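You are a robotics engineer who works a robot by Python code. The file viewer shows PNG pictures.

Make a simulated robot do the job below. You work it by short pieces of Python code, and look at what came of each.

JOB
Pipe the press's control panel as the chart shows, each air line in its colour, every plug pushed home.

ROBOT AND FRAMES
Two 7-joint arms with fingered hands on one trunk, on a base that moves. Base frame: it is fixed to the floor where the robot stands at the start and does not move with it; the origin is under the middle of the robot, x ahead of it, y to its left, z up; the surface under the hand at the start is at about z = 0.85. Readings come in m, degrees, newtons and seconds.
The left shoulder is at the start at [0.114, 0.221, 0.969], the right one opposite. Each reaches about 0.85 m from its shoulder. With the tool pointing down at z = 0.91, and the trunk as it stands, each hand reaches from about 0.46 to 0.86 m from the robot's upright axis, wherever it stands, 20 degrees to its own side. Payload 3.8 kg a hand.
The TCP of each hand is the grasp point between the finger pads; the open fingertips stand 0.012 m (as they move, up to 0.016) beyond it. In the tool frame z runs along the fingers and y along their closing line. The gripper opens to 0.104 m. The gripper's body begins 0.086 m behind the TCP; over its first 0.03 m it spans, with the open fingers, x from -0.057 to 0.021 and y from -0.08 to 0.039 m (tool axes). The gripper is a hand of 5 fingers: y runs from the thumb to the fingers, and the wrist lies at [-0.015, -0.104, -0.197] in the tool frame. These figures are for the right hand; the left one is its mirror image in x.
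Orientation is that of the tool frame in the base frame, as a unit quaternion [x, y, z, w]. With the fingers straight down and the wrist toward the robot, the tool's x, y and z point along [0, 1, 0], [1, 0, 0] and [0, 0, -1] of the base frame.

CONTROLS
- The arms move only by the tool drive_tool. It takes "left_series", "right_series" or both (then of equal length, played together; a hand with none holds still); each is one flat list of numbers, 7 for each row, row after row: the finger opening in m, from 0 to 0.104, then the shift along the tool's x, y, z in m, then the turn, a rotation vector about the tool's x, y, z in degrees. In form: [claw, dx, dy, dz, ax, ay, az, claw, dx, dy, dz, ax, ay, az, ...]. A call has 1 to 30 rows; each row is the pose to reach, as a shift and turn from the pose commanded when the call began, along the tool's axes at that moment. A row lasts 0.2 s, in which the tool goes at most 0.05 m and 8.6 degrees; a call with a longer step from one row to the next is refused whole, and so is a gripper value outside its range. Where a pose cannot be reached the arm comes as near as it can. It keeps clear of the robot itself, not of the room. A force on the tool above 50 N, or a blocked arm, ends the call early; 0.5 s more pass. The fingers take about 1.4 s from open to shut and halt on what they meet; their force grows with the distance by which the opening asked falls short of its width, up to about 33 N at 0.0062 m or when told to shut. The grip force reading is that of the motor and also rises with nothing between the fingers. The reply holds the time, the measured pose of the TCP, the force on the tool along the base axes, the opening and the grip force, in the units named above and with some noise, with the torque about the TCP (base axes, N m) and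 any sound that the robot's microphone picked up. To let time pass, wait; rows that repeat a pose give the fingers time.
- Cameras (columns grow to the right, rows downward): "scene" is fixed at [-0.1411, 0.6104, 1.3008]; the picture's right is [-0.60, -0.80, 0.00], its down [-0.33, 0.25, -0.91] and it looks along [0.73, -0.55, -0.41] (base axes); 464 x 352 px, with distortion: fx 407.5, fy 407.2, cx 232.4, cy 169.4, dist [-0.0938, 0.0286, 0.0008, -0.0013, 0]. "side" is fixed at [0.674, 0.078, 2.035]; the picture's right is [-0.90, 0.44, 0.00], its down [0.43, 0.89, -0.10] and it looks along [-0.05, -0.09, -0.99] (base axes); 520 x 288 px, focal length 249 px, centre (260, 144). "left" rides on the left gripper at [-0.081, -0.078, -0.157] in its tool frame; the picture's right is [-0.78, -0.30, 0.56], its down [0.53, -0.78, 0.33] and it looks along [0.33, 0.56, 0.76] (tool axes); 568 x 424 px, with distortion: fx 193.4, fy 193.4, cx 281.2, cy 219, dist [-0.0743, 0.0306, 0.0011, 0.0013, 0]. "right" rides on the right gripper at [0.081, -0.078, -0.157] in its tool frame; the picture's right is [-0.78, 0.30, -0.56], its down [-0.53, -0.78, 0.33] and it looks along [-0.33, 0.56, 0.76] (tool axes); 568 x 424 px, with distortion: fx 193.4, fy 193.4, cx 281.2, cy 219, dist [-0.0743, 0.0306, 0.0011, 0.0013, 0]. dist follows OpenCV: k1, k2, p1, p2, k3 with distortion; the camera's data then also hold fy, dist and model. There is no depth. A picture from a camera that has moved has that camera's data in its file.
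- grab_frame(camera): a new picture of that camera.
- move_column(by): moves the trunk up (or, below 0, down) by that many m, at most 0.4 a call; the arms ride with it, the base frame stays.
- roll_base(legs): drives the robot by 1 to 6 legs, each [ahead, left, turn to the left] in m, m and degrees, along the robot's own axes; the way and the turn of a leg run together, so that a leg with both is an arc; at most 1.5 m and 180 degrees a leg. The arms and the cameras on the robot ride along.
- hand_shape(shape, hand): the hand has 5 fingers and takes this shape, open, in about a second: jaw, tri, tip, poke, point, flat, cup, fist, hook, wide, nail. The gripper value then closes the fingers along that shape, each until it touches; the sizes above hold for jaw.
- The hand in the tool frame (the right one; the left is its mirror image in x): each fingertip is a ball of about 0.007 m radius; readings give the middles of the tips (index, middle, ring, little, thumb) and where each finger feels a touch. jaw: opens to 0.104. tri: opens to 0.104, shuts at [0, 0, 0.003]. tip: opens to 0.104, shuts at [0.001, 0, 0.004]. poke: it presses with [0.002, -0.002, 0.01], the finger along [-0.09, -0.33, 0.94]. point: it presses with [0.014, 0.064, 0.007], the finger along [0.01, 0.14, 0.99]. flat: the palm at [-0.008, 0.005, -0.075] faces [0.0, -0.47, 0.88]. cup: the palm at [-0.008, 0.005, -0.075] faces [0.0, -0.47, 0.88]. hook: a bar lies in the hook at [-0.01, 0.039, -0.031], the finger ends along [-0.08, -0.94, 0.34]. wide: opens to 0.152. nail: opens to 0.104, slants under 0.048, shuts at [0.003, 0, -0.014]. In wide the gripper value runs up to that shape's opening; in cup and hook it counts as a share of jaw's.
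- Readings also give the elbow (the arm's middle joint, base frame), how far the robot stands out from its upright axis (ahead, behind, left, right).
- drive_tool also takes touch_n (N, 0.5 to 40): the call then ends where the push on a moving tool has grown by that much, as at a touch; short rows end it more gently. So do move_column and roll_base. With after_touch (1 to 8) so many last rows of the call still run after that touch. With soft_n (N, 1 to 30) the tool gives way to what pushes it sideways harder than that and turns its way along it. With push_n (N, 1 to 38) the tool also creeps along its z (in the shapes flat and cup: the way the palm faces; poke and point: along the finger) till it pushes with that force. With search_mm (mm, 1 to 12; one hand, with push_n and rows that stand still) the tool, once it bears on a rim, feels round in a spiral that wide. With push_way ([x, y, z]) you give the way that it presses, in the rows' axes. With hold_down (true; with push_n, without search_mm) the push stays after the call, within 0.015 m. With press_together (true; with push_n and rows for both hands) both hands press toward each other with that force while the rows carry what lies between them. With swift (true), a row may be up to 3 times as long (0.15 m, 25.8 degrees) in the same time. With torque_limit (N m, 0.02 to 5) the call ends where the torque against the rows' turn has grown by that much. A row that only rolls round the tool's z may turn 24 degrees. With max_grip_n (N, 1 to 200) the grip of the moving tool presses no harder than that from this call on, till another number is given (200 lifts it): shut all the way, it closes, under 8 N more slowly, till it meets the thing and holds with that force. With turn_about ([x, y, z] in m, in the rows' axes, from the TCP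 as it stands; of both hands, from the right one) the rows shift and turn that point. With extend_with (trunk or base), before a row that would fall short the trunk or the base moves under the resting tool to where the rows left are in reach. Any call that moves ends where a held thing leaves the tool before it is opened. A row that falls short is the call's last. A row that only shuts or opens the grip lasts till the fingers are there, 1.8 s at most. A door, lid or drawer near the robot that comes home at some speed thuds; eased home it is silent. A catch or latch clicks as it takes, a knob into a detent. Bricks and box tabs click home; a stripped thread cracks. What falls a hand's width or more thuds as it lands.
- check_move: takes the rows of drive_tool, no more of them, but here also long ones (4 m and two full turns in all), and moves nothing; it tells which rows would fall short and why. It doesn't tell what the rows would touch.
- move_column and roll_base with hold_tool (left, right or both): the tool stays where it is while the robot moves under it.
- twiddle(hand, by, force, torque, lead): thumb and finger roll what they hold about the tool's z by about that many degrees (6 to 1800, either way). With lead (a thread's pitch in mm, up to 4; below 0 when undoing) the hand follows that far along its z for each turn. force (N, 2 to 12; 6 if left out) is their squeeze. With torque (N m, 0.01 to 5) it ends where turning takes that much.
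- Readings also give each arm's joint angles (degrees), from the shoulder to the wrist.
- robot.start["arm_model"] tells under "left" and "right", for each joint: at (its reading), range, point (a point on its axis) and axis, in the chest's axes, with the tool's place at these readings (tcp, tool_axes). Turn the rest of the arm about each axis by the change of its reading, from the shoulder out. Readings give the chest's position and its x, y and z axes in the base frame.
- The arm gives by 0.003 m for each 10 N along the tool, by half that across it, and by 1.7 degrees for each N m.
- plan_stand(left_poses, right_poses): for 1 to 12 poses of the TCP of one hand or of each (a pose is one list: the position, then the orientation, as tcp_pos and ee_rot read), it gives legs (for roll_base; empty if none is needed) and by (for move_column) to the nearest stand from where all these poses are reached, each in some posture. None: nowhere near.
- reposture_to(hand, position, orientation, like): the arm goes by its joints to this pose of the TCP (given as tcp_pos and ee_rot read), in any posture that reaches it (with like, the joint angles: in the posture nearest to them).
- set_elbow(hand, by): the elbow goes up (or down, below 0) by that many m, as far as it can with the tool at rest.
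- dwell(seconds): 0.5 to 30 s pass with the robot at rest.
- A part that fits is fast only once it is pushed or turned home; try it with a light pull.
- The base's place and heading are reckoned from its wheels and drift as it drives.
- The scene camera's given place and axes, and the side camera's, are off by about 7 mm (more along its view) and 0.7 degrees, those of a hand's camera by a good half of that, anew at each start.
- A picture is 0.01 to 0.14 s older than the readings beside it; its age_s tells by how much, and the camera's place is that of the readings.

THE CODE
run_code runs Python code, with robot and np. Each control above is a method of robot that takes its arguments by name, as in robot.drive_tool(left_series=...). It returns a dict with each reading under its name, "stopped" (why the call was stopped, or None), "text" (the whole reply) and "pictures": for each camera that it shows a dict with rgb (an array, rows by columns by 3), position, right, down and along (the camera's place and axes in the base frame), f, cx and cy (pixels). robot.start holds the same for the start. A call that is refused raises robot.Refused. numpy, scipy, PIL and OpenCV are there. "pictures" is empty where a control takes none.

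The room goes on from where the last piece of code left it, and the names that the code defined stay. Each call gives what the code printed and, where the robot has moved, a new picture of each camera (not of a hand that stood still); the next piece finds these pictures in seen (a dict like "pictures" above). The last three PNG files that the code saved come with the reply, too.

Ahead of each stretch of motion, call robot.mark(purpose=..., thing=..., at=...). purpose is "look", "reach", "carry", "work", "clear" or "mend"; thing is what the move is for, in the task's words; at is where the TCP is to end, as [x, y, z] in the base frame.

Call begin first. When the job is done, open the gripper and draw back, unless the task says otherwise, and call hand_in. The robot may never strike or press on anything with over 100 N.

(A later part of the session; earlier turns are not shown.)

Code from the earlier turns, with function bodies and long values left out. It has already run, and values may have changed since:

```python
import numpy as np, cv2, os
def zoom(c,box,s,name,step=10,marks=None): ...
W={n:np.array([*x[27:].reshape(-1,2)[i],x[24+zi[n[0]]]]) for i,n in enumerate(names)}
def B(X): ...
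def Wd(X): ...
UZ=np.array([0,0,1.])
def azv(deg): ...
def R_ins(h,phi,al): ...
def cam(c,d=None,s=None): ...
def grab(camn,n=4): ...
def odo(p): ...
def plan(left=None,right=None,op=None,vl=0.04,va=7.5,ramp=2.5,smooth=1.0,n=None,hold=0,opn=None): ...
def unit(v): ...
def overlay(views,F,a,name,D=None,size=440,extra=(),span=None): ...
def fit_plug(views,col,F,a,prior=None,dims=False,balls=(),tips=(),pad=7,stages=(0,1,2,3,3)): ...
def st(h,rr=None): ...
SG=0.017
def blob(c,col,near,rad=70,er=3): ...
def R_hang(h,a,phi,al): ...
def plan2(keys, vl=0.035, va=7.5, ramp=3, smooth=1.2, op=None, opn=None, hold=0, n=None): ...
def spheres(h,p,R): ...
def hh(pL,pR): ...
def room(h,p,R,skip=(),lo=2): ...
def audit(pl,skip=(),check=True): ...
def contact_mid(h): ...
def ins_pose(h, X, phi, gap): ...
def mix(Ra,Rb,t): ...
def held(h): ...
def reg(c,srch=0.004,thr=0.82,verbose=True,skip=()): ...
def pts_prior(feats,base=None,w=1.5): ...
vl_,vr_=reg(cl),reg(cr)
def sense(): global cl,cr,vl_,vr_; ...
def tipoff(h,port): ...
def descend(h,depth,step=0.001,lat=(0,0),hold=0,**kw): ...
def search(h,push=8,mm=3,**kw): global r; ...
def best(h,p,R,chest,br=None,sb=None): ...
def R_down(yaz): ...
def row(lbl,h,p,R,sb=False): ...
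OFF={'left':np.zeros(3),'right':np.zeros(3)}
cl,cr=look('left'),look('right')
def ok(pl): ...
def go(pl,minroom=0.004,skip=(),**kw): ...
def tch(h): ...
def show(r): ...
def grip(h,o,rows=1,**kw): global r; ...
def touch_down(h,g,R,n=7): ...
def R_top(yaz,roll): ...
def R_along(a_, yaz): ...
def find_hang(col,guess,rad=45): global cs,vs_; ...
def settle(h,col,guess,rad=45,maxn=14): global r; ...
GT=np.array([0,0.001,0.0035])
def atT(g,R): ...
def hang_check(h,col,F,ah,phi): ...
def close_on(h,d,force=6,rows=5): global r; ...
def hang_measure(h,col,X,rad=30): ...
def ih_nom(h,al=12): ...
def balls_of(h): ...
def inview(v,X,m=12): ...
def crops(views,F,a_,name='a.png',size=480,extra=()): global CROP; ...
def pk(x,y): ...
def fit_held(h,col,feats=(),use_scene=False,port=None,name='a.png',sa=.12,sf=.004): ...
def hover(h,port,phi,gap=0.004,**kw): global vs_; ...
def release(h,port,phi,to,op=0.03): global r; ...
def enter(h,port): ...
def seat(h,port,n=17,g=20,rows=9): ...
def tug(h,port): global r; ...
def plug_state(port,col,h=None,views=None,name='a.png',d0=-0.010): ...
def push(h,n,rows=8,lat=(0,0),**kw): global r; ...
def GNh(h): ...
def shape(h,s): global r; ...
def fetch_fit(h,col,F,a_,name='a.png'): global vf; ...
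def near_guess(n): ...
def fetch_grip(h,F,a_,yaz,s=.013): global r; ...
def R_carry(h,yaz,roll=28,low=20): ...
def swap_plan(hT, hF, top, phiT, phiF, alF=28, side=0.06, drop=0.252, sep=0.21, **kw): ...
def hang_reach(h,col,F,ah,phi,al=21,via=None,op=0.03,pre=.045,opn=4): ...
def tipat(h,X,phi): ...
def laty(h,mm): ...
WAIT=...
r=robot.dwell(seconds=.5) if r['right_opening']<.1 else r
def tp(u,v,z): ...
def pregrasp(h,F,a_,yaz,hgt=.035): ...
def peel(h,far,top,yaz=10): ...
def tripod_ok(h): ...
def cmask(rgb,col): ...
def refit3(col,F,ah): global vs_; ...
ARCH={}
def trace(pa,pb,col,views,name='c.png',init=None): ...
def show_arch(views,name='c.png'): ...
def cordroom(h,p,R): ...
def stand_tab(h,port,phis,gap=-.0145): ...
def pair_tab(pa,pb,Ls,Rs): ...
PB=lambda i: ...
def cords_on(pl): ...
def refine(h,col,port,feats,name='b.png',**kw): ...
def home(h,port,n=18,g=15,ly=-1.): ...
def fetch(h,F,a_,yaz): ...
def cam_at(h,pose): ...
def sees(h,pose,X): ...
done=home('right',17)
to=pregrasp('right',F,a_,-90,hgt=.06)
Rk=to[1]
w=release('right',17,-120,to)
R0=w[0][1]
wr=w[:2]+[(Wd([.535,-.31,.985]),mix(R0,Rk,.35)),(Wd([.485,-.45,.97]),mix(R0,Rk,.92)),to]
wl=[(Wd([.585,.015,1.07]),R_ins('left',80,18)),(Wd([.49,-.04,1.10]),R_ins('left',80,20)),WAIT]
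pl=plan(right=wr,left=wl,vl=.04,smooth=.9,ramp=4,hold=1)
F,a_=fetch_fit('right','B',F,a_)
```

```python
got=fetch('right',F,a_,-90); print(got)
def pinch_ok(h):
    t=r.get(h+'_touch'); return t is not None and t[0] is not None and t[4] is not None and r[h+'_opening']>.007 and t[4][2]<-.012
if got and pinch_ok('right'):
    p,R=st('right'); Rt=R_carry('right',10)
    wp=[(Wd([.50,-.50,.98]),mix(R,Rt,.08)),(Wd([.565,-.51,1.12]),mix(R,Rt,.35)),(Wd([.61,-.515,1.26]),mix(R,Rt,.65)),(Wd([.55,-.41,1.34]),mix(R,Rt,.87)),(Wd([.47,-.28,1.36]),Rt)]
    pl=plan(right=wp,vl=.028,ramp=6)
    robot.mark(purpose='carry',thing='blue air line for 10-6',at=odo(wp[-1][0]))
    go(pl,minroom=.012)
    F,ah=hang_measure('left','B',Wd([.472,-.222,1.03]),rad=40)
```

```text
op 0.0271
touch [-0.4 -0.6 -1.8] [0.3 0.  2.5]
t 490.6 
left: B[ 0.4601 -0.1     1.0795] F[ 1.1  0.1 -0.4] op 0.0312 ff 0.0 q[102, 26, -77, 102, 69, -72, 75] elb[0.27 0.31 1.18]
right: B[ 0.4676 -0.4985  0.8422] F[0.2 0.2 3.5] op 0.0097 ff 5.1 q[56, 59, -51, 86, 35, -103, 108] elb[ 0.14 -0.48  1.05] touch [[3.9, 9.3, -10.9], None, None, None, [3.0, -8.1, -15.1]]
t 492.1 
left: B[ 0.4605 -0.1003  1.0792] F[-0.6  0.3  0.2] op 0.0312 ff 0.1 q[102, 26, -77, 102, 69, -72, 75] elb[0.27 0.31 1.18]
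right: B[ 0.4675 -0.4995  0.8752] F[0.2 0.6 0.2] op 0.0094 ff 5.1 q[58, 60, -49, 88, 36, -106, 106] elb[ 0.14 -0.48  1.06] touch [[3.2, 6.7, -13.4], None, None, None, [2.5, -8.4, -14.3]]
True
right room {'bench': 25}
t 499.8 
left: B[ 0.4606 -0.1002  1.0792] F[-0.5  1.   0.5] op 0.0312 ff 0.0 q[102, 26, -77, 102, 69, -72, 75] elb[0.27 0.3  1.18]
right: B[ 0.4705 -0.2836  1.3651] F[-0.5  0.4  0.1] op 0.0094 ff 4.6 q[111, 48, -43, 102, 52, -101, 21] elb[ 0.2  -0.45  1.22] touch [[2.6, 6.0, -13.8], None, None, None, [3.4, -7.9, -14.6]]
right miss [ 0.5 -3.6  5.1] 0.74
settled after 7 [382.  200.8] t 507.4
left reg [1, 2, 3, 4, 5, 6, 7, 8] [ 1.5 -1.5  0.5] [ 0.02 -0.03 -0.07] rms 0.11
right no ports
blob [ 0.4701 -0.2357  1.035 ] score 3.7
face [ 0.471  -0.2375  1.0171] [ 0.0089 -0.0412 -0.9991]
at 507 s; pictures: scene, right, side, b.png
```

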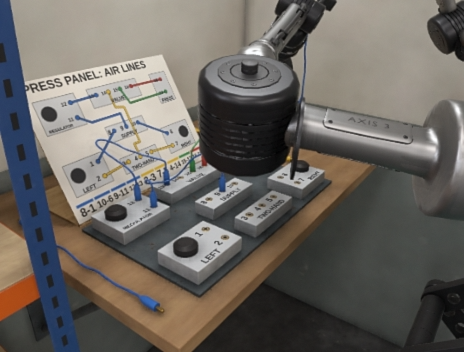

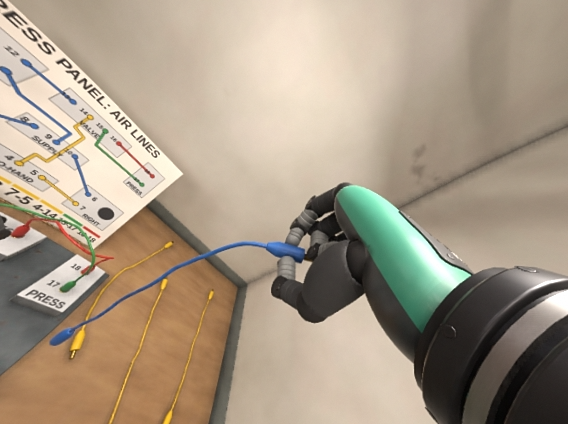

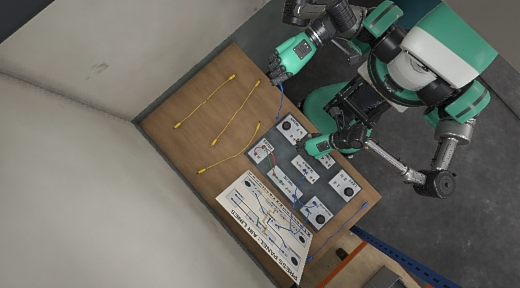

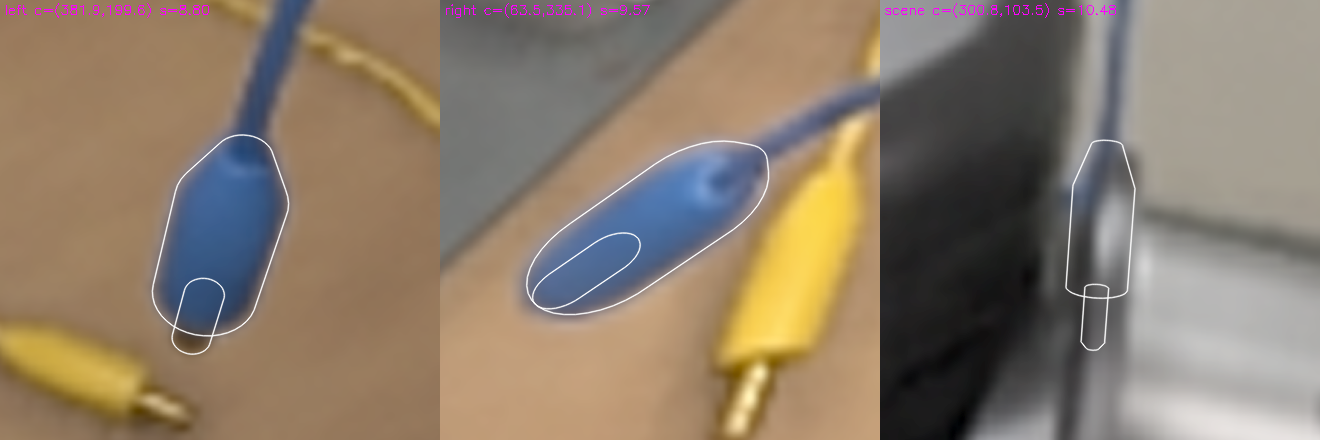

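```python
vwait=vl_; pr0=st('right')[0]-OFF['right']
ah=unit(ah*.6-UZ*.4)
F2,a2,d=hang_reach('left','B',F,ah,80)
dr=st('right')[0]-OFF['right']-pr0; print('right moved',(B(dr)*1e3).round(1))
def two_view(h,col,F,ah,vw,dr,phi):
    v=vl_ if h=='left' else vr_; w=dict(vw); w['position']=vw['position']+dr
    F3,a3=fit_plug([v,w],col,F,ah,stages=(1,2,3,3),prior=lambda F_,a_:(a_-ah)/.05); p,R=st(h); d=F3-a3*SG-p-R@GT
    print('two views: out %.1f y %.1f up %.1f'%(-d@azv(phi)*1e3,d@R[:,1]*1e3,d[2]*1e3),B(F3),B(a3)); overlay([v,w],F3,a3,'b.png',span=25); return F3,a3,d
F3,a3,d3=two_view('left','B',F2,a2,vwait,dr,80)
```

```text
t 509.4 
left: B[ 0.471  -0.2357  1.0377] F[-0.   0.2  0.8] op 0.0312 ff 0.0 q[100, 2, -82, 81, 61, -67, 80] elb[0.29 0.18 1.16]
right: B[ 0.4706 -0.2845  1.3654] F[0.1 0.3 0.7] op 0.0094 ff 4.9 q[111, 48, -43, 102, 52, -101, 21] elb[ 0.2  -0.45  1.22] touch [[3.3, 7.0, -14.3], None, None, None, [2.9, -8.0, -15.5]]
left miss [ 0.9 -0.1  0.3] 0.35
left reg [4, 5, 6, 7, 10] [ 1.1 -1.3 -0.2] [ 0.03 -0.   -0.03] rms 0.04
right no ports
plug vs pinch: out 3.0 y 0.6 up -0.3 moved [ 0.8 -3.3 -0. ]
right moved [0.1 0.5 0. ]
two views: out 2.6 y 2.7 up -5.9 [ 0.4739 -0.2409  1.0115] [ 0.002  -0.0393 -0.9992]
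at 509 s; pictures: scene, left, side, a.png, b.png
```

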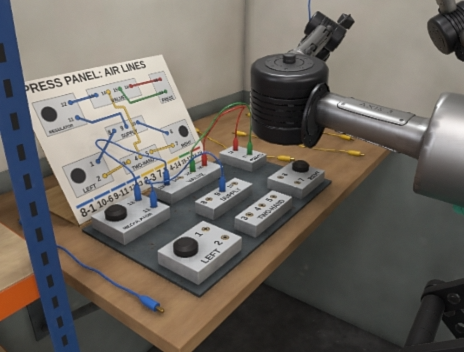

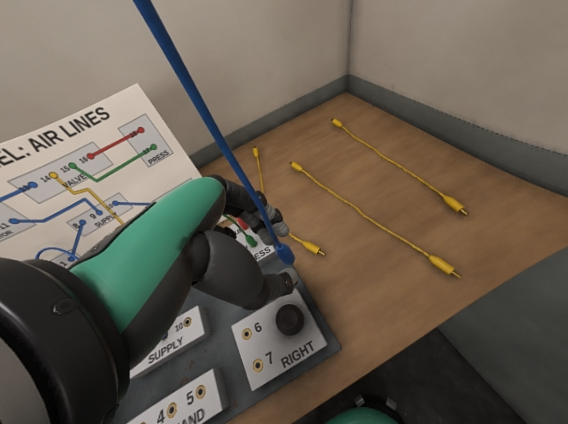

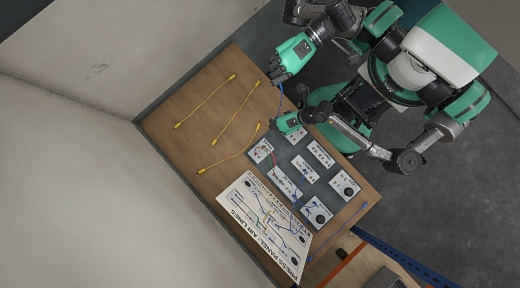

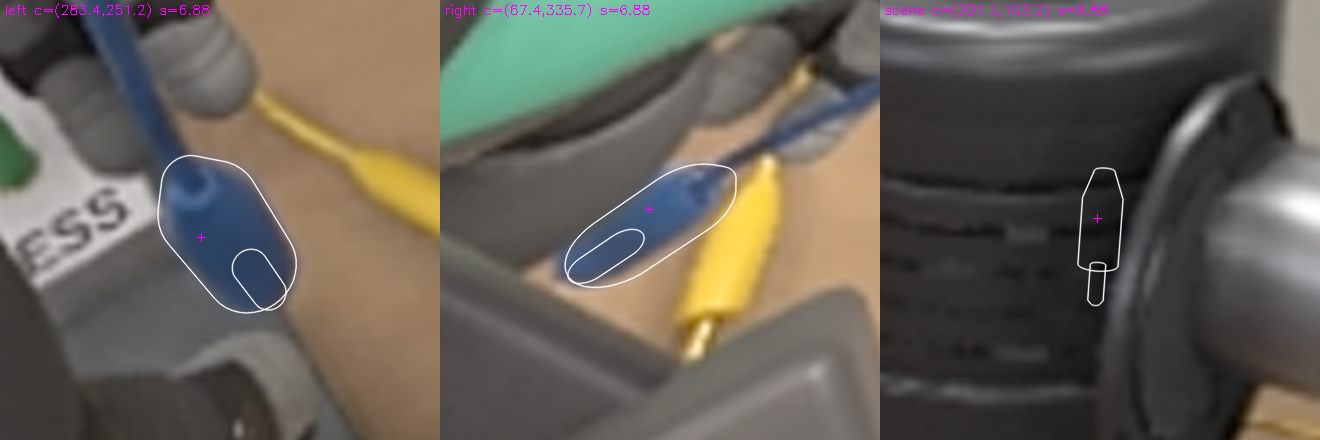

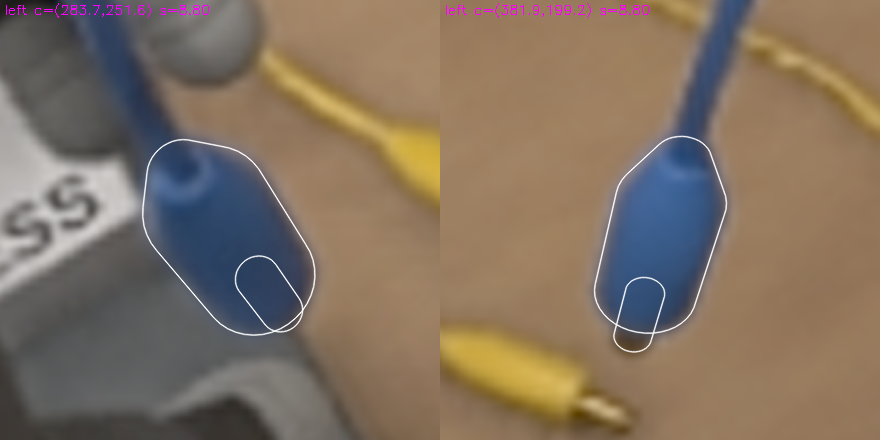

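```python
close_on('left',d*.6+d3*.4-azv(80)*.0005,rows=6)
ih_nom('left'); sense(); vs_=cam(grab('scene',4)); fit_held('left','B')
if tripod_ok('left'):
    pl,e=swap_plan('left','right',[.455,-.125,1.31],80,-85,side=.055,drop=.258); cords_on(pl)
    robot.mark(purpose='carry',thing='blue air line for 10-6',at=odo(e)); go(pl)
    sense(); zoom(cl,(235,200,325,290),7,'c.png')
```

```text
t 512.7 
left: B[ 0.4719 -0.2392  1.035 ] F[ 0.7 -0.   0.4] op 0.0073 ff 4.9 q[99, 1, -82, 80, 61, -67, 80] elb[0.29 0.18 1.16] touch [[-5.2, 3.3, 3.2], [6.1, 3.3, 3.2], None, None, [0.3, -9.0, 3.3]]
right: B[ 0.4711 -0.2851  1.3642] F[-0.   0.3  0. ] op 0.0094 ff 5.0 q[111, 48, -43, 102, 52, -101, 21] elb[ 0.2  -0.45  1.22] touch [[2.7, 6.4, -13.7], None, None, None, [3.2, -7.7, -14.3]]
tips [[-8.6, 5.4, 4.5], [8.7, 8.2, 3.6], [0.7, -13.8, 3.0]]
left reg [4, 5, 6, 7, 10] [ 0.  -0.6 -0.5] [ 0.01 -0.02 -0.11] rms 0.08
right no ports
left grip pt [0.2 1.2 5.3] dir in tool [ 0.279 -0.012  0.96 ] world [-0.026 -0.102 -0.994] tip-port  []
left cords [136, 144, 164, 194, 225, 252, 280, 309, 318]
right cords [374, 348, 313, 281, 249, 216, 185, 165, 162]
t 517.5 
left: B[ 0.4522 -0.1254  1.3097] F[ 0.  -0.3  0.5] op 0.0064 ff 3.8 q[124, 8, -64, 68, 84, -89, 62] elb[0.26 0.22 1.29] touch [[-5.0, 3.6, 3.5], [5.7, 4.0, 5.2], None, None, [0.8, -7.8, 3.5]]
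right: B[ 0.4445 -0.1746  1.0358] F[-0.2 -1.1  0.1] op 0.0074 ff 4.8 q[59, 64, -36, 121, 76, -69, 53] elb[ 0.13 -0.5   1.08] touch [[2.2, 3.6, -12.3], None, None, None, [4.8, -8.9, -13.0]]
left miss [-2.8 -0.4 -0.3] 0.62
right miss [-1.   0.1 -2.1] 0.33
left reg [6, 7] [ 2.1 -1.2  0. ] [ 0.07  0.01 -0.01] rms 0.04
right reg [1, 2, 3, 4, 5, 6, 7] [-0.3 -1.7 -0.6] [-0.01  0.01 -0.06] rms 0.06
at 518 s; pictures: scene, right, left, side, a.png, c.png
```

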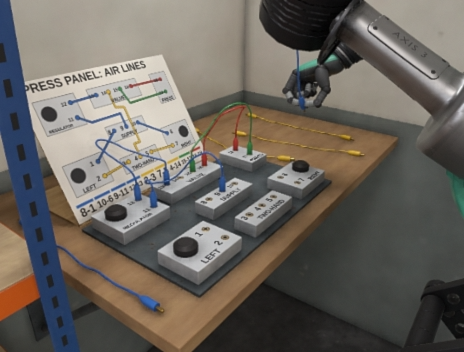

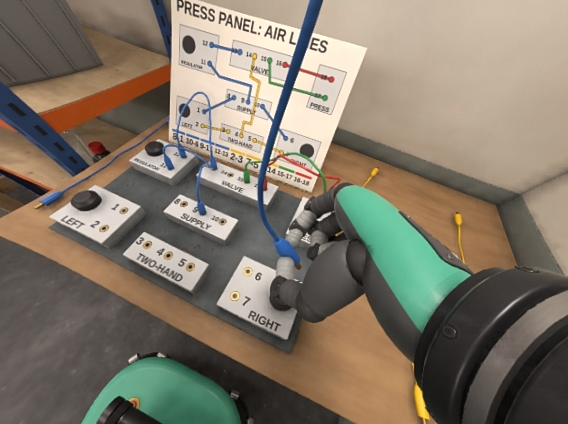

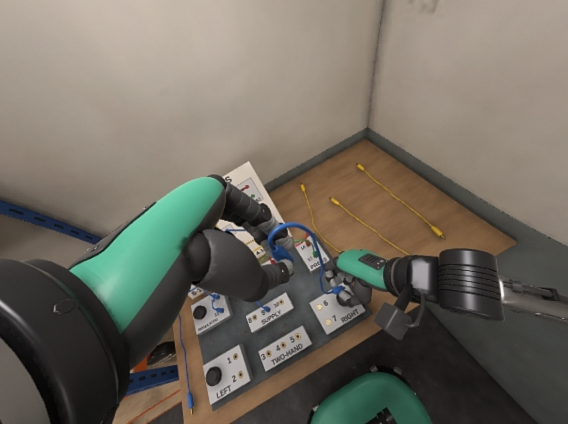

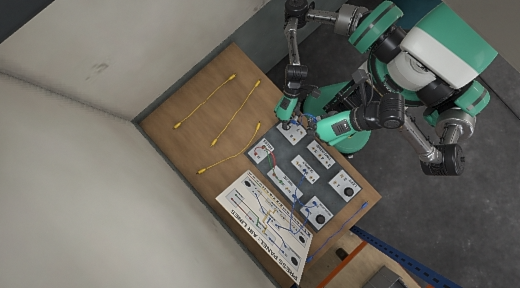

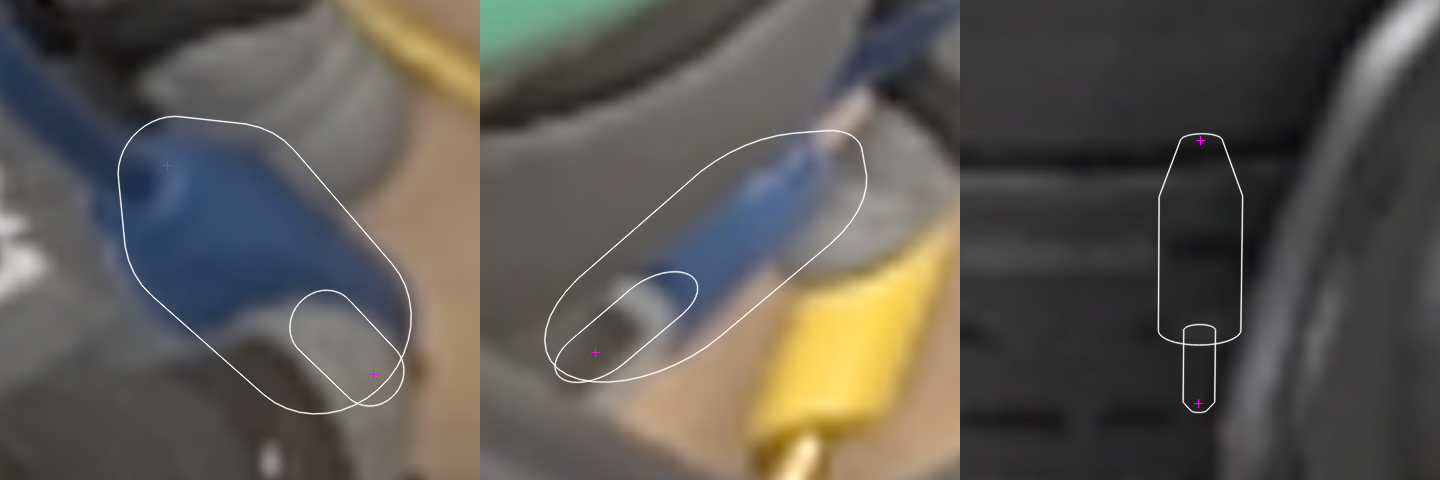

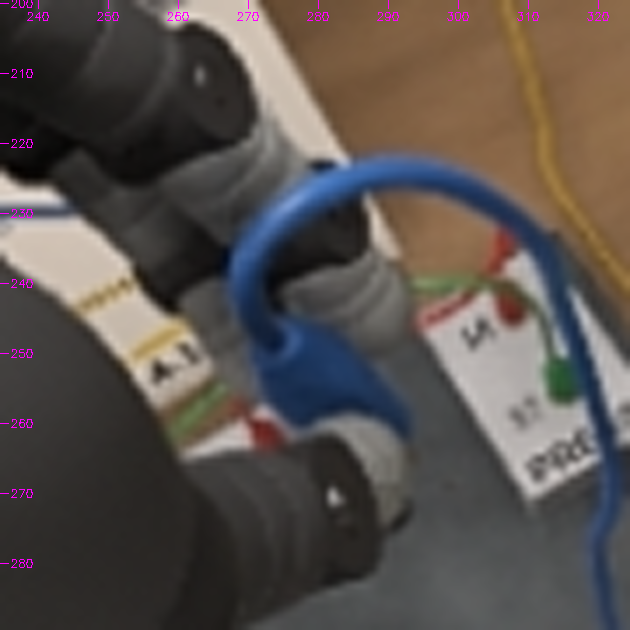

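```python
robot.mark(purpose='reach',thing='second plug of the blue air line',at=odo(Wd([.46,-.16,1.04])))
shape('right','tri')
F,ah=hang_measure('right','B',Wd([.46,-.16,1.04]),rad=28)
F,ah=refit3('B',F,ah); ARV=[vr_,vs_,cam(grab('side',4))]
if np.linalg.norm(B(F)-[.46,-.16,1.025])<.025:
    ah=unit(ah*.6-UZ*.4)
    F2,a2,d=hang_reach('right','B',F-azv(-85)*.001,ah,-85,pre=.008,opn=5)
```

```text
settled after 3 [279.3 234.6] t 521.2
left reg [6, 7] [ 2.  -1.2  0.1] [ 0.07  0.01 -0.01] rms 0.04
right reg [1, 2, 3, 4, 5, 6, 7] [-0.2 -1.7 -0.5] [-0.01  0.01 -0.07] rms 0.06
blob [ 0.4613 -0.1653  1.0401] score 3.0
face [ 0.461  -0.1664  1.025 ] [-0.0227 -0.06   -0.9979]
face [ 0.4596 -0.1666  1.0283] [ 0.0081 -0.0537 -0.9985]
t 523.8 
left: B[ 0.4531 -0.1249  1.3092] F[ 0.2 -0.7  0.2] op 0.0074 ff 5.6 q[124, 8, -64, 68, 84, -89, 62] elb[0.26 0.22 1.29] touch [[-5.1, 3.5, 2.8], [6.5, 3.7, 3.7], None, None, [1.4, -8.2, 2.7]]
right: B[ 0.4586 -0.167   1.0494] F[0.5 0.5 0.3] op 0.0273 ff 0.1 q[68, 56, -41, 118, 69, -80, 53] elb[ 0.17 -0.47  1.08]
right miss [ 0.1 -0.7  0.8] 0.31
left reg [6, 7] [ 2.  -1.1  0.1] [ 0.07  0.01 -0.01] rms 0.04
right reg [1, 2, 3, 4, 5, 6, 7, 10] [-0.2  0.1 -0.2] [ 0.   -0.01 -0.04] rms 0.06
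plug vs pinch: out -0.7 y 0.3 up -0.9 moved [ 0.1 -1.1 -0. ]
at 524 s; pictures: scene, right, side, b.png, a.png
```

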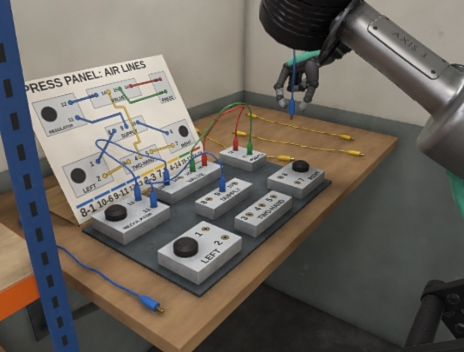

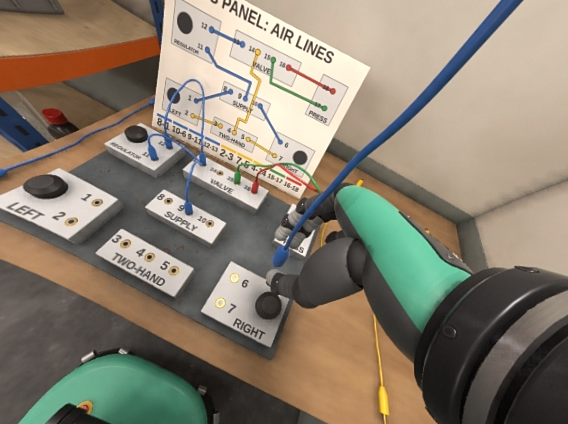

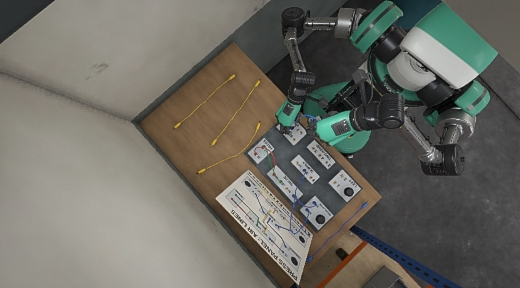

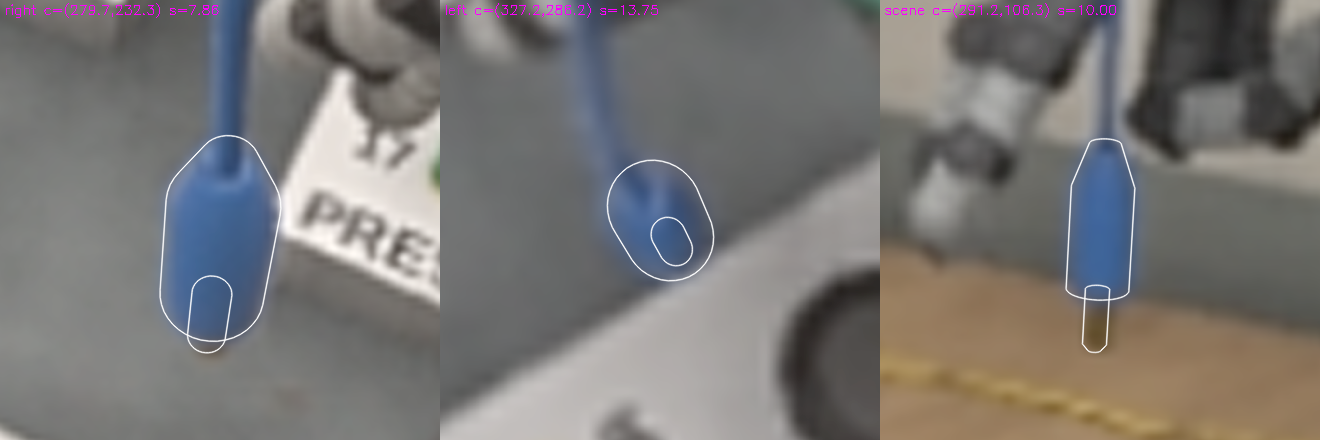

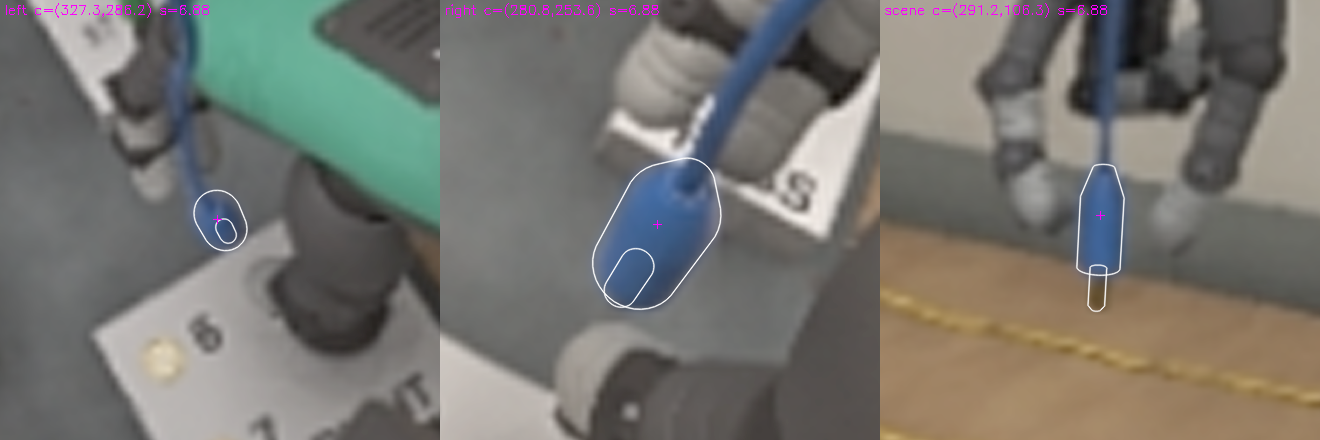

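```python
close_on('right',d,rows=6)
ih_nom('right',12); sense(); vs_=cam(grab('scene',4)); fit_held('right','B',use_scene=True,name='b.png')
ih_nom('left',9)
trace(15,17,'G',ARV); trace(16,18,'R',ARV); trace(9,11,'B',ARV,init=ARCH[(9,11)][np.round(np.linspace(0,60,9)).astype(int)][1:-1]); show_arch(ARV)
stand_tab('left',10,(30,45,60,75,90,105,120,135,150)); stand_tab('right',6,(-45,-60,-75,-90,-105)); pair_tab(10,6,(45,60,90,120,135),(-45,-60,-75,-90))
```

```text
t 525.9 
left: B[ 0.4531 -0.1248  1.3092] F[-0.1  0.9  0.2] op 0.0074 ff 6.1 q[124, 8, -64, 68, 84, -89, 62] elb[0.26 0.22 1.29] touch [[-5.3, 3.9, 2.8], [6.2, 4.1, 3.2], None, None, [1.3, -8.2, 3.2]]
right: B[ 0.4582 -0.1663  1.0496] F[-1.3  0.3 -0.2] op 0.0043 ff 5.9 q[68, 56, -41, 118, 69, -80, 53] elb[ 0.17 -0.47  1.08] touch [[5.7, 4.1, 1.9], [-6.1, 4.9, 5.3], None, None, [0.3, -7.5, 2.9]]
tips [[9.1, 5.8, 4.1], [-8.6, 9.4, 4.7], [-0.2, -12.8, 2.8]]
left reg [6, 7] [ 1.9 -1.1  0.1] [ 0.06  0.   -0.01] rms 0.03
right reg [1, 2, 3, 4, 5, 6, 7] [-0.2  0.1 -0.3] [ 0.   -0.01 -0.04] rms 0.06
right grip pt [-1.5 -1.5  3.9] dir in tool [-0.276 -0.026  0.961] world [-0.026  0.048 -0.998] tip-port  []
15 17 cost 159.6 [[0.636, -0.029, 0.92], [0.603, -0.055, 0.924], [0.615, -0.098, 0.896], [0.615, -0.128, 0.861], [0.572, -0.146, 0.877], [0.563, -0.164, 0.923], [0.588, -0.198, 0.92]]
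16 18 cost 138.9 [[0.636, -0.072, 0.92], [0.63, -0.084, 0.971], [0.609, -0.112, 1.01], [0.589, -0.157, 1.02], [0.611, -0.201, 1.008], [0.639, -0.208, 0.97], [0.634, -0.198, 0.92]]
9 11 cost 20.0 [[0.521, 0.007, 0.92], [0.544, 0.012, 0.964], [0.588, 0.028, 0.95], [0.617, 0.045, 0.909], [0.639, 0.088, 0.899], [0.626, 0.127, 0.929], [0.59, 0.142, 0.92]]
left 10 30 {'blocks': 22, 'plugs': 8} cord 2 joint 49 [ 91.  26. -89.  75. 102. -53. -14.]
left 10 45 {'blocks': 22, 'plugs': 13} cord 5 joint 49 [ 90.  30. -87.  84.  85. -50.  12.]
left 10 60 {'blocks': 22, 'plugs': 19} cord 1 joint 49 [ 88.  30. -85.  91.  68. -54.  37.]
left 10 75 {'blocks': 22, 'plugs': 15} cord -5 joint 49 [ 90.  29. -89.  95.  57. -59.  61.]
left 10 90 {'blocks': 22, 'plugs': 13} cord -5 joint 48 [ 97.  26. -97.  96.  53. -65.  83.]
left 10 105 {'blocks': 22, 'plugs': 13} cord -4 joint 42 [ 102.   21. -103.   94.   54.  -72.  101.]
left 10 120 {'blocks': 22, 'plugs': 6} cord -4 joint 36 [ 109.   13. -111.   90.   62.  -77.  117.]
left 10 135 {'blocks': 22, 'plugs': 5} cord -5 joint 29 [ 111.    6. -113.   84.   69.  -83.  128.]
left 10 150 {'blocks': 22, 'plugs': 5} cord -1 joint 22 [ 111.   -0. -115.   75.   77.  -90.  138.]
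right 6 -45 {'blocks': 21, 'knob': 23} cord 45 joint 40 [ 97.  57. -98. 104. 104. -42.  -0.]
right 6 -60 {'blocks': 21, 'knob': 27} cord 50 joint 32 [ 103.   59. -106.  111.   85.  -37.   30.]
right 6 -75 {'blocks': 21, 'knob': 31} cord 57 joint 26 [ 110.   58. -114.  118.   64.  -39.   64.]
right 6 -90 {'blocks': 21, 'knob': 30} cord 63 joint 22 [ 116.   55. -120.  122.   51.  -48.   91.]
right 6 -105 {'blocks': 21, 'knob': 25} cord 67 joint 20 [ 118.   49. -123.  124.   47.  -59.  112.]
45 [58, 60, 65, 43]
60 [65, 65, 43, 20]
90 [48, 38, 27, 18]
120 [34, 28, 7, -16]
135 [25, 8, -8, -24]
at 526 s; pictures: scene, right, side, b.png, c.png
```

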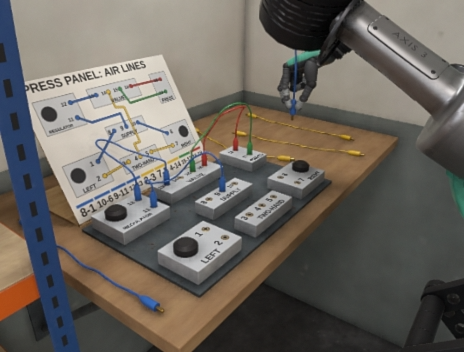

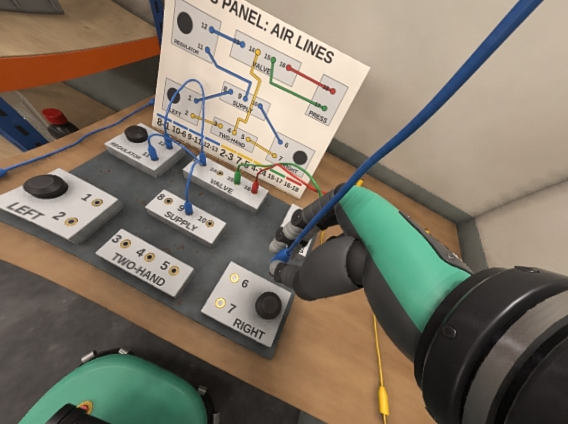

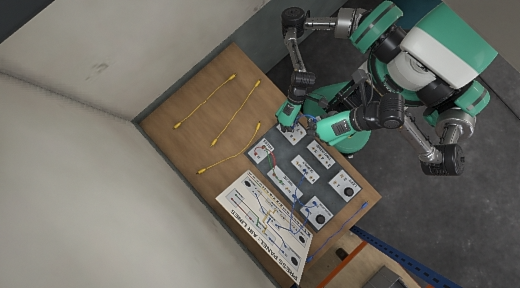

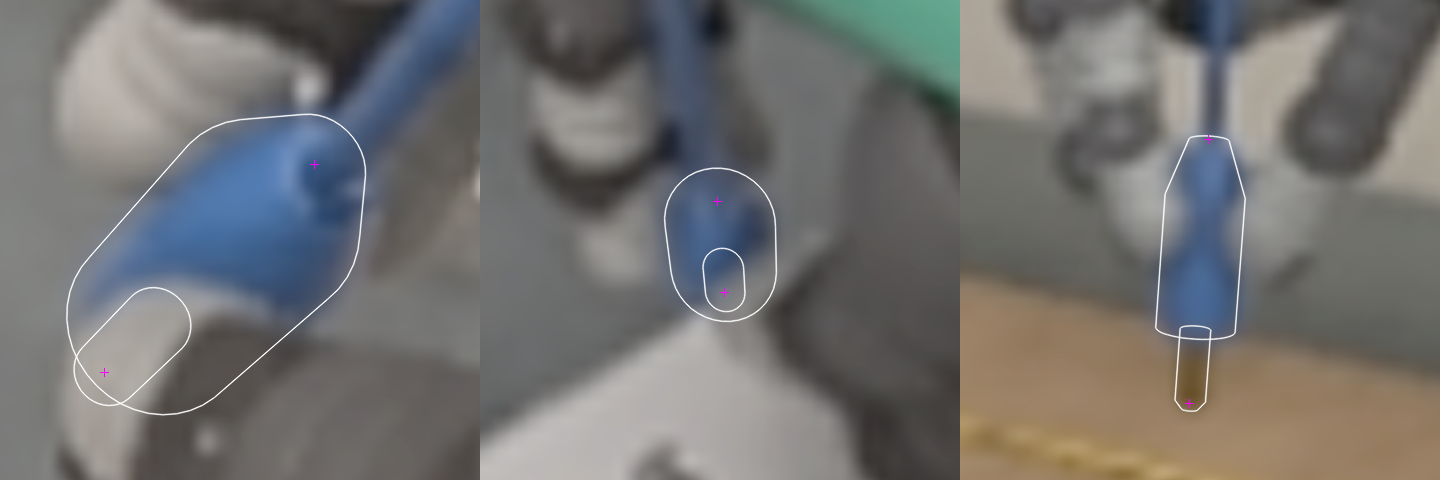

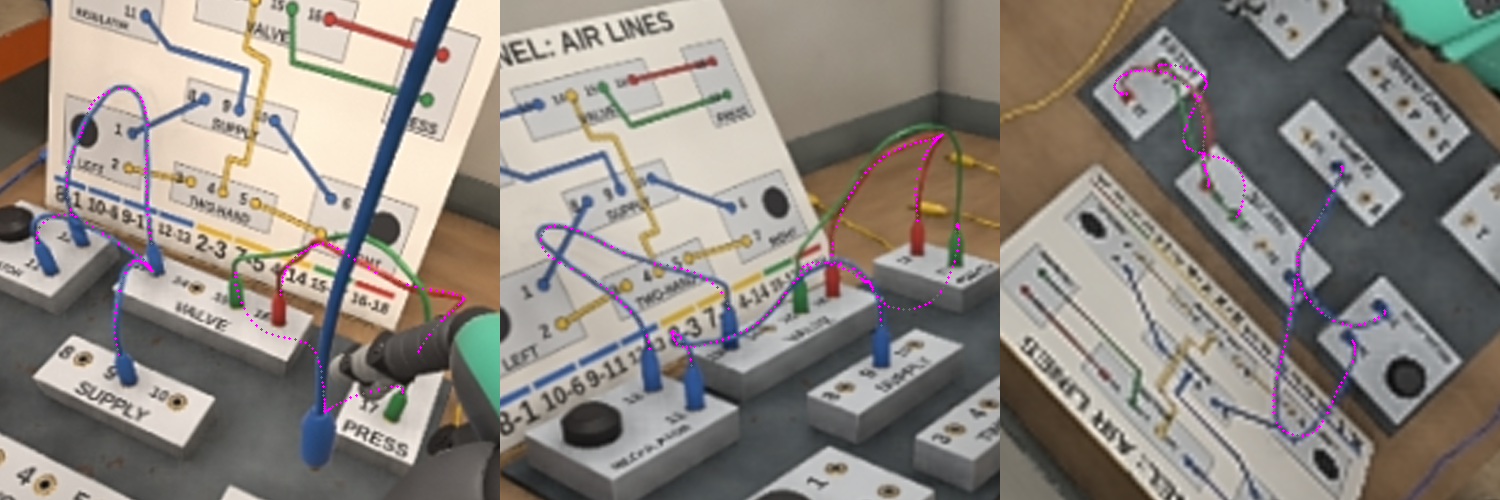

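```python
trace(15,17,'G',ARV,init=Wd(np.array([[.636,-.04,.958],[.63,-.07,.985],[.615,-.105,1.005],[.60,-.14,1.022],[.59,-.175,1.022],[.585,-.197,.995],[.586,-.2,.958]])))
keys=[{'left':tipat('left',[.48,-.04,1.18],72),'right':tipat('right',[.452,-.19,1.0],-75)},
      {'left':tipat('left',PB(10)+[-.008,-.005,.12],58),'right':tipat('right',PB(6)+[-.005,-.035,.08],-64)},
      {'left':tipat('left',PB(10)+[0,0,.025],55),'right':tipat('right',PB(6)+[0,-.012,.04],-62)}]
pl=plan2(keys,vl=.03,ramp=4,hold=1); audit(pl,check=False); cords_on(pl)
print(sees('right',keys[-1]['right'],W['p10']),sees('left',keys[-1]['left'],W['p6']), hh(ins_pose('left',W['p10'],55,-.0145),keys[-1]['right']))
robot.mark(purpose='carry',thing='blue air line to ports 10 and 6',at=odo(keys[-1]['left'][0]))
go(pl,max_grip_n=12)
sense(); vs_=cam(grab('scene',4)); fit_held('left','B',port=10); fit_held('right','B',port=6,name='b.png')
```

```text
15 17 cost 160.7 [[0.636, -0.029, 0.92], [0.628, -0.055, 0.962], [0.628, -0.102, 0.989], [0.611, -0.13, 1.028], [0.597, -0.174, 1.022], [0.6, -0.191, 0.973], [0.588, -0.198, 0.92]]
left {'wall': 363, 'rack': 264, 'bench': 96, 'blocks': 62, 'chart': 167, 'knob': 157, 'plugs': 33}
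right {'wall': 358, 'rack': 488, 'bench': 110, 'blocks': 76, 'chart': 229, 'knob': 61, 'plugs': 102}
hands [71, 77, 108, 139, 122, 101, 89, 80, 76, 76]
span [262, 250, 235, 219, 189, 159, 137, 125, 122, 121]
left [34, 36, 40, 49, 53, 53, 53]
right [25, 25, 26, 27, 29, 30, 30]
left cords [295, 276, 244, 210, 167, 124, 80, 39, 17, 16]
right cords [100, 100, 101, 99, 94, 89, 84, 73, 69, 69]
(array([252., 198.]), 'el 53 az -145 dist 0.31') (array([393., 222.]), 'el 67 az 108 dist 0.24') 0.07472861851435998
t 530.0 
left: B[ 0.5185 -0.0356  0.9447] F[0.7 0.6 0.5] op 0.0056 ff 12.0 q[87, 30, -78, 89, 73, -59, 27] elb[0.26 0.32 1.11] touch [[-5.1, 2.8, 3.0], [5.7, 5.4, 5.3], None, None, [1.1, -6.9, 2.7]]
right: B[ 0.4554 -0.1394  0.9622] F[-0.3  0.2  0.3] op 0.0032 ff 11.8 q[59, 54, -45, 114, 73, -68, 26] elb[ 0.17 -0.47  1.05] touch [[5.4, 3.0, 2.4], [-6.7, 4.9, 4.8], None, None, [-1.2, -6.4, 2.9]]
left miss [-1.8 -0.4 -2.2] 0.31
right miss [-1.3 -0.7  0.4] 0.09
left reg [3, 4, 5, 6, 7, 8, 10] [ 0.4 -0.1  0.6] [-0.06 -0.07 -0.12] rms 0.09
right reg [1, 2, 3, 4, 5, 6, 7, 10] [ 0.1  0.2 -1.4] [ 0.   -0.02 -0.08] rms 0.07
left grip pt [0.9 0.3 3.3] dir in tool [ 0.225 -0.07   0.972] world [-0.022  0.096 -0.995] tip-port [-2.9  5.1 23.9] []
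right grip pt [-2.1 -0.5  3.4] dir in tool [-0.279 -0.033  0.96 ] world [-0.004 -0.004 -1.   ] tip-port [ -0.8 -11.6  41. ] []
at 530 s; pictures: scene, right, left, side, a.png, b.png
```

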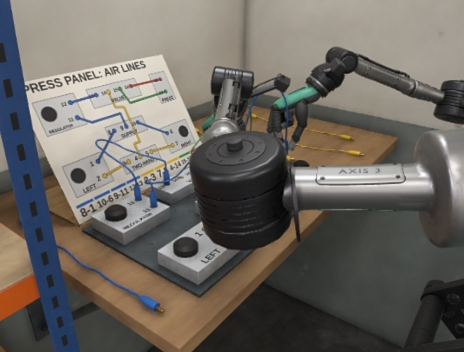

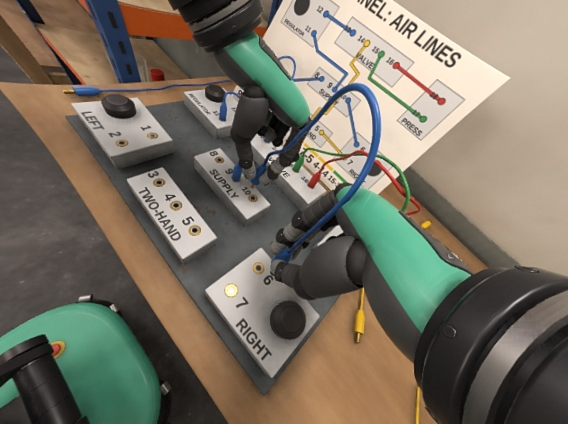

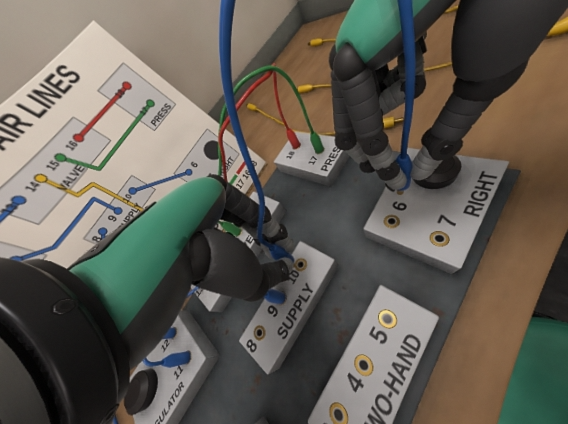

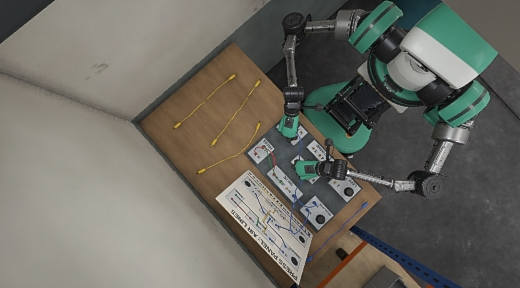

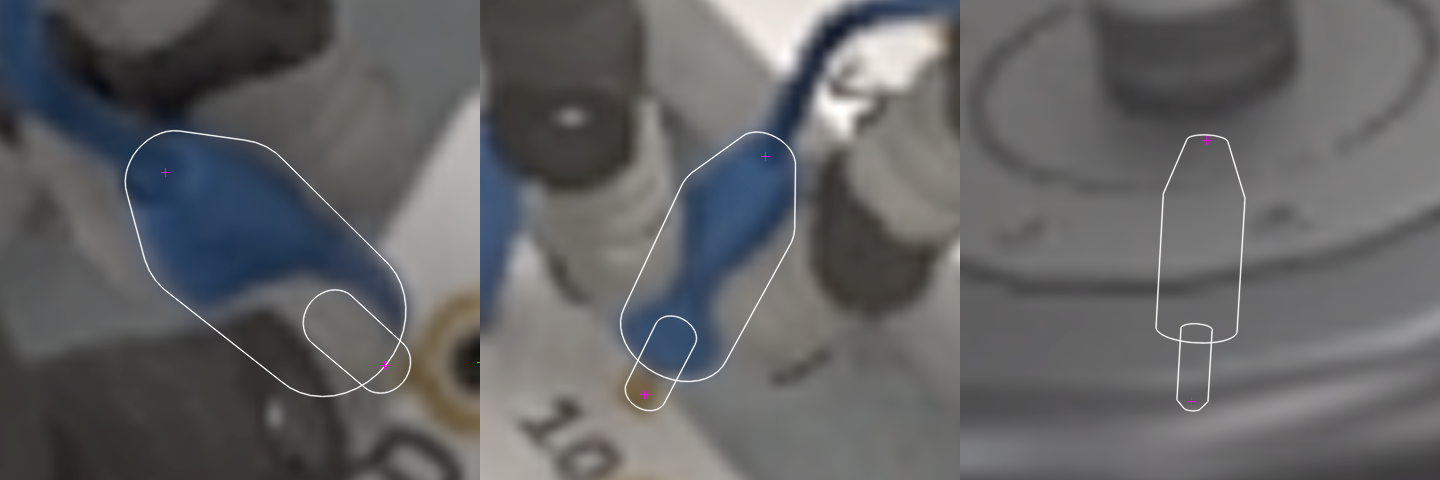

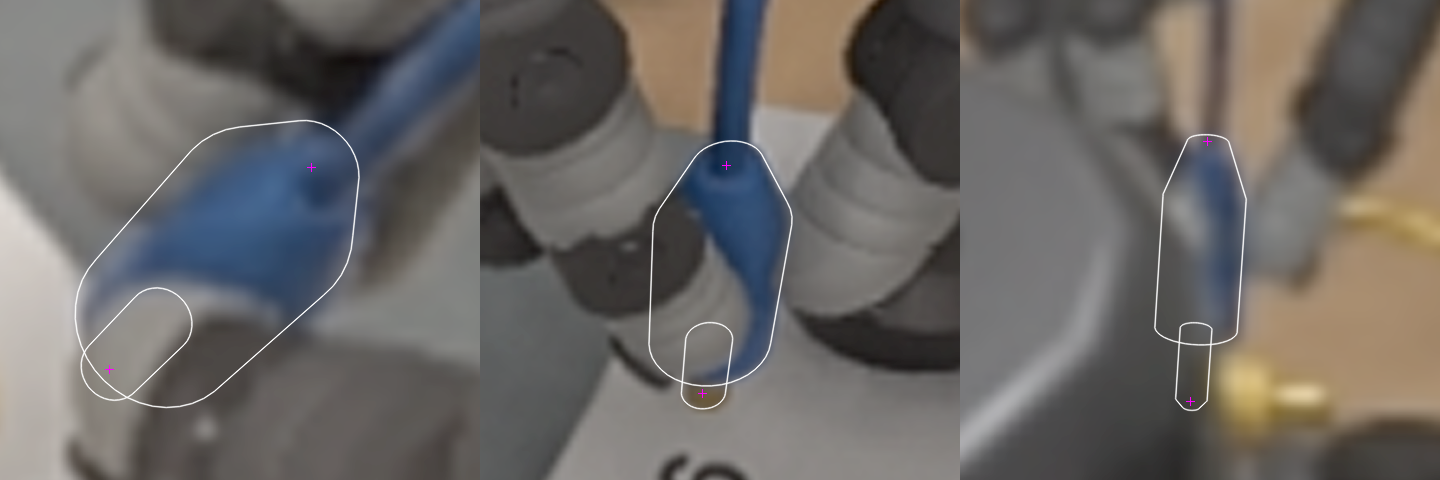

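```python
refine('right','B',6,[(-.034,326,177),(-.034,729,164),(.0135,705,396)],name='c.png',use_scene=False)
refine('left','B',10,[(-.034,157,171),(-.034,772,151),(.0135,641,393)])
hover('left',10,55)
fit_held('left','B',port=10,sa=.02,sf=.002)
```

```text
right grip pt [-2.9 -0.7  3.8] dir in tool [-0.259 -0.034  0.965] world [-0.015  0.013 -1.   ] tip-port [ -1.  -11.7  40.3] [[-0.5, 0.2], [-0.3, -0.2], [-0.1, -0.1]]
left grip pt [1.2 0.5 3.1] dir in tool [ 0.21  -0.092  0.973] world [-0.049  0.096 -0.994] tip-port [-3.5  5.3 24.1] [[-0.0, -0.1], [-0.2, 0.1], [-0.0, 0.1]]
left room {'plugs': 23}
t 531.4 
left: B[ 0.521  -0.0368  0.9251] F[ 0.4  0.4 -0.5] op 0.0048 ff 11.9 q[82, 33, -78, 93, 69, -51, 30] elb[0.25 0.34 1.09] touch [[-5.3, 2.7, 3.1], [6.5, 5.9, 4.6], None, None, [1.1, -7.2, 2.8]]
right: B[ 0.4549 -0.1381  0.9626] F[0.5 0.2 0. ] op 0.0032 ff 12.9 q[59, 54, -45, 114, 73, -68, 26] elb[ 0.17 -0.47  1.05] touch [[5.4, 3.3, 2.1], [-6.7, 4.9, 4.9], None, None, [-0.6, -6.8, 3.1]]
left reg [4, 5, 6, 7, 8] [0.8 0.7 0.3] [-0.01 -0.04  0.05] rms 0.09
right reg [1, 2, 3, 4, 5, 6, 7] [ 0.2  0.1 -1.4] [ 0.01 -0.02 -0.1 ] rms 0.05
tip-port [0.6 0.8 4.2]
left grip pt [1.2 1.1 3.3] dir in tool [ 0.212 -0.094  0.973] world [ 0.003  0.003 -1.   ] tip-port [1.1 0.6 4.1] []
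at 531 s; pictures: scene, left, side, c.png, b.png, a.png
```

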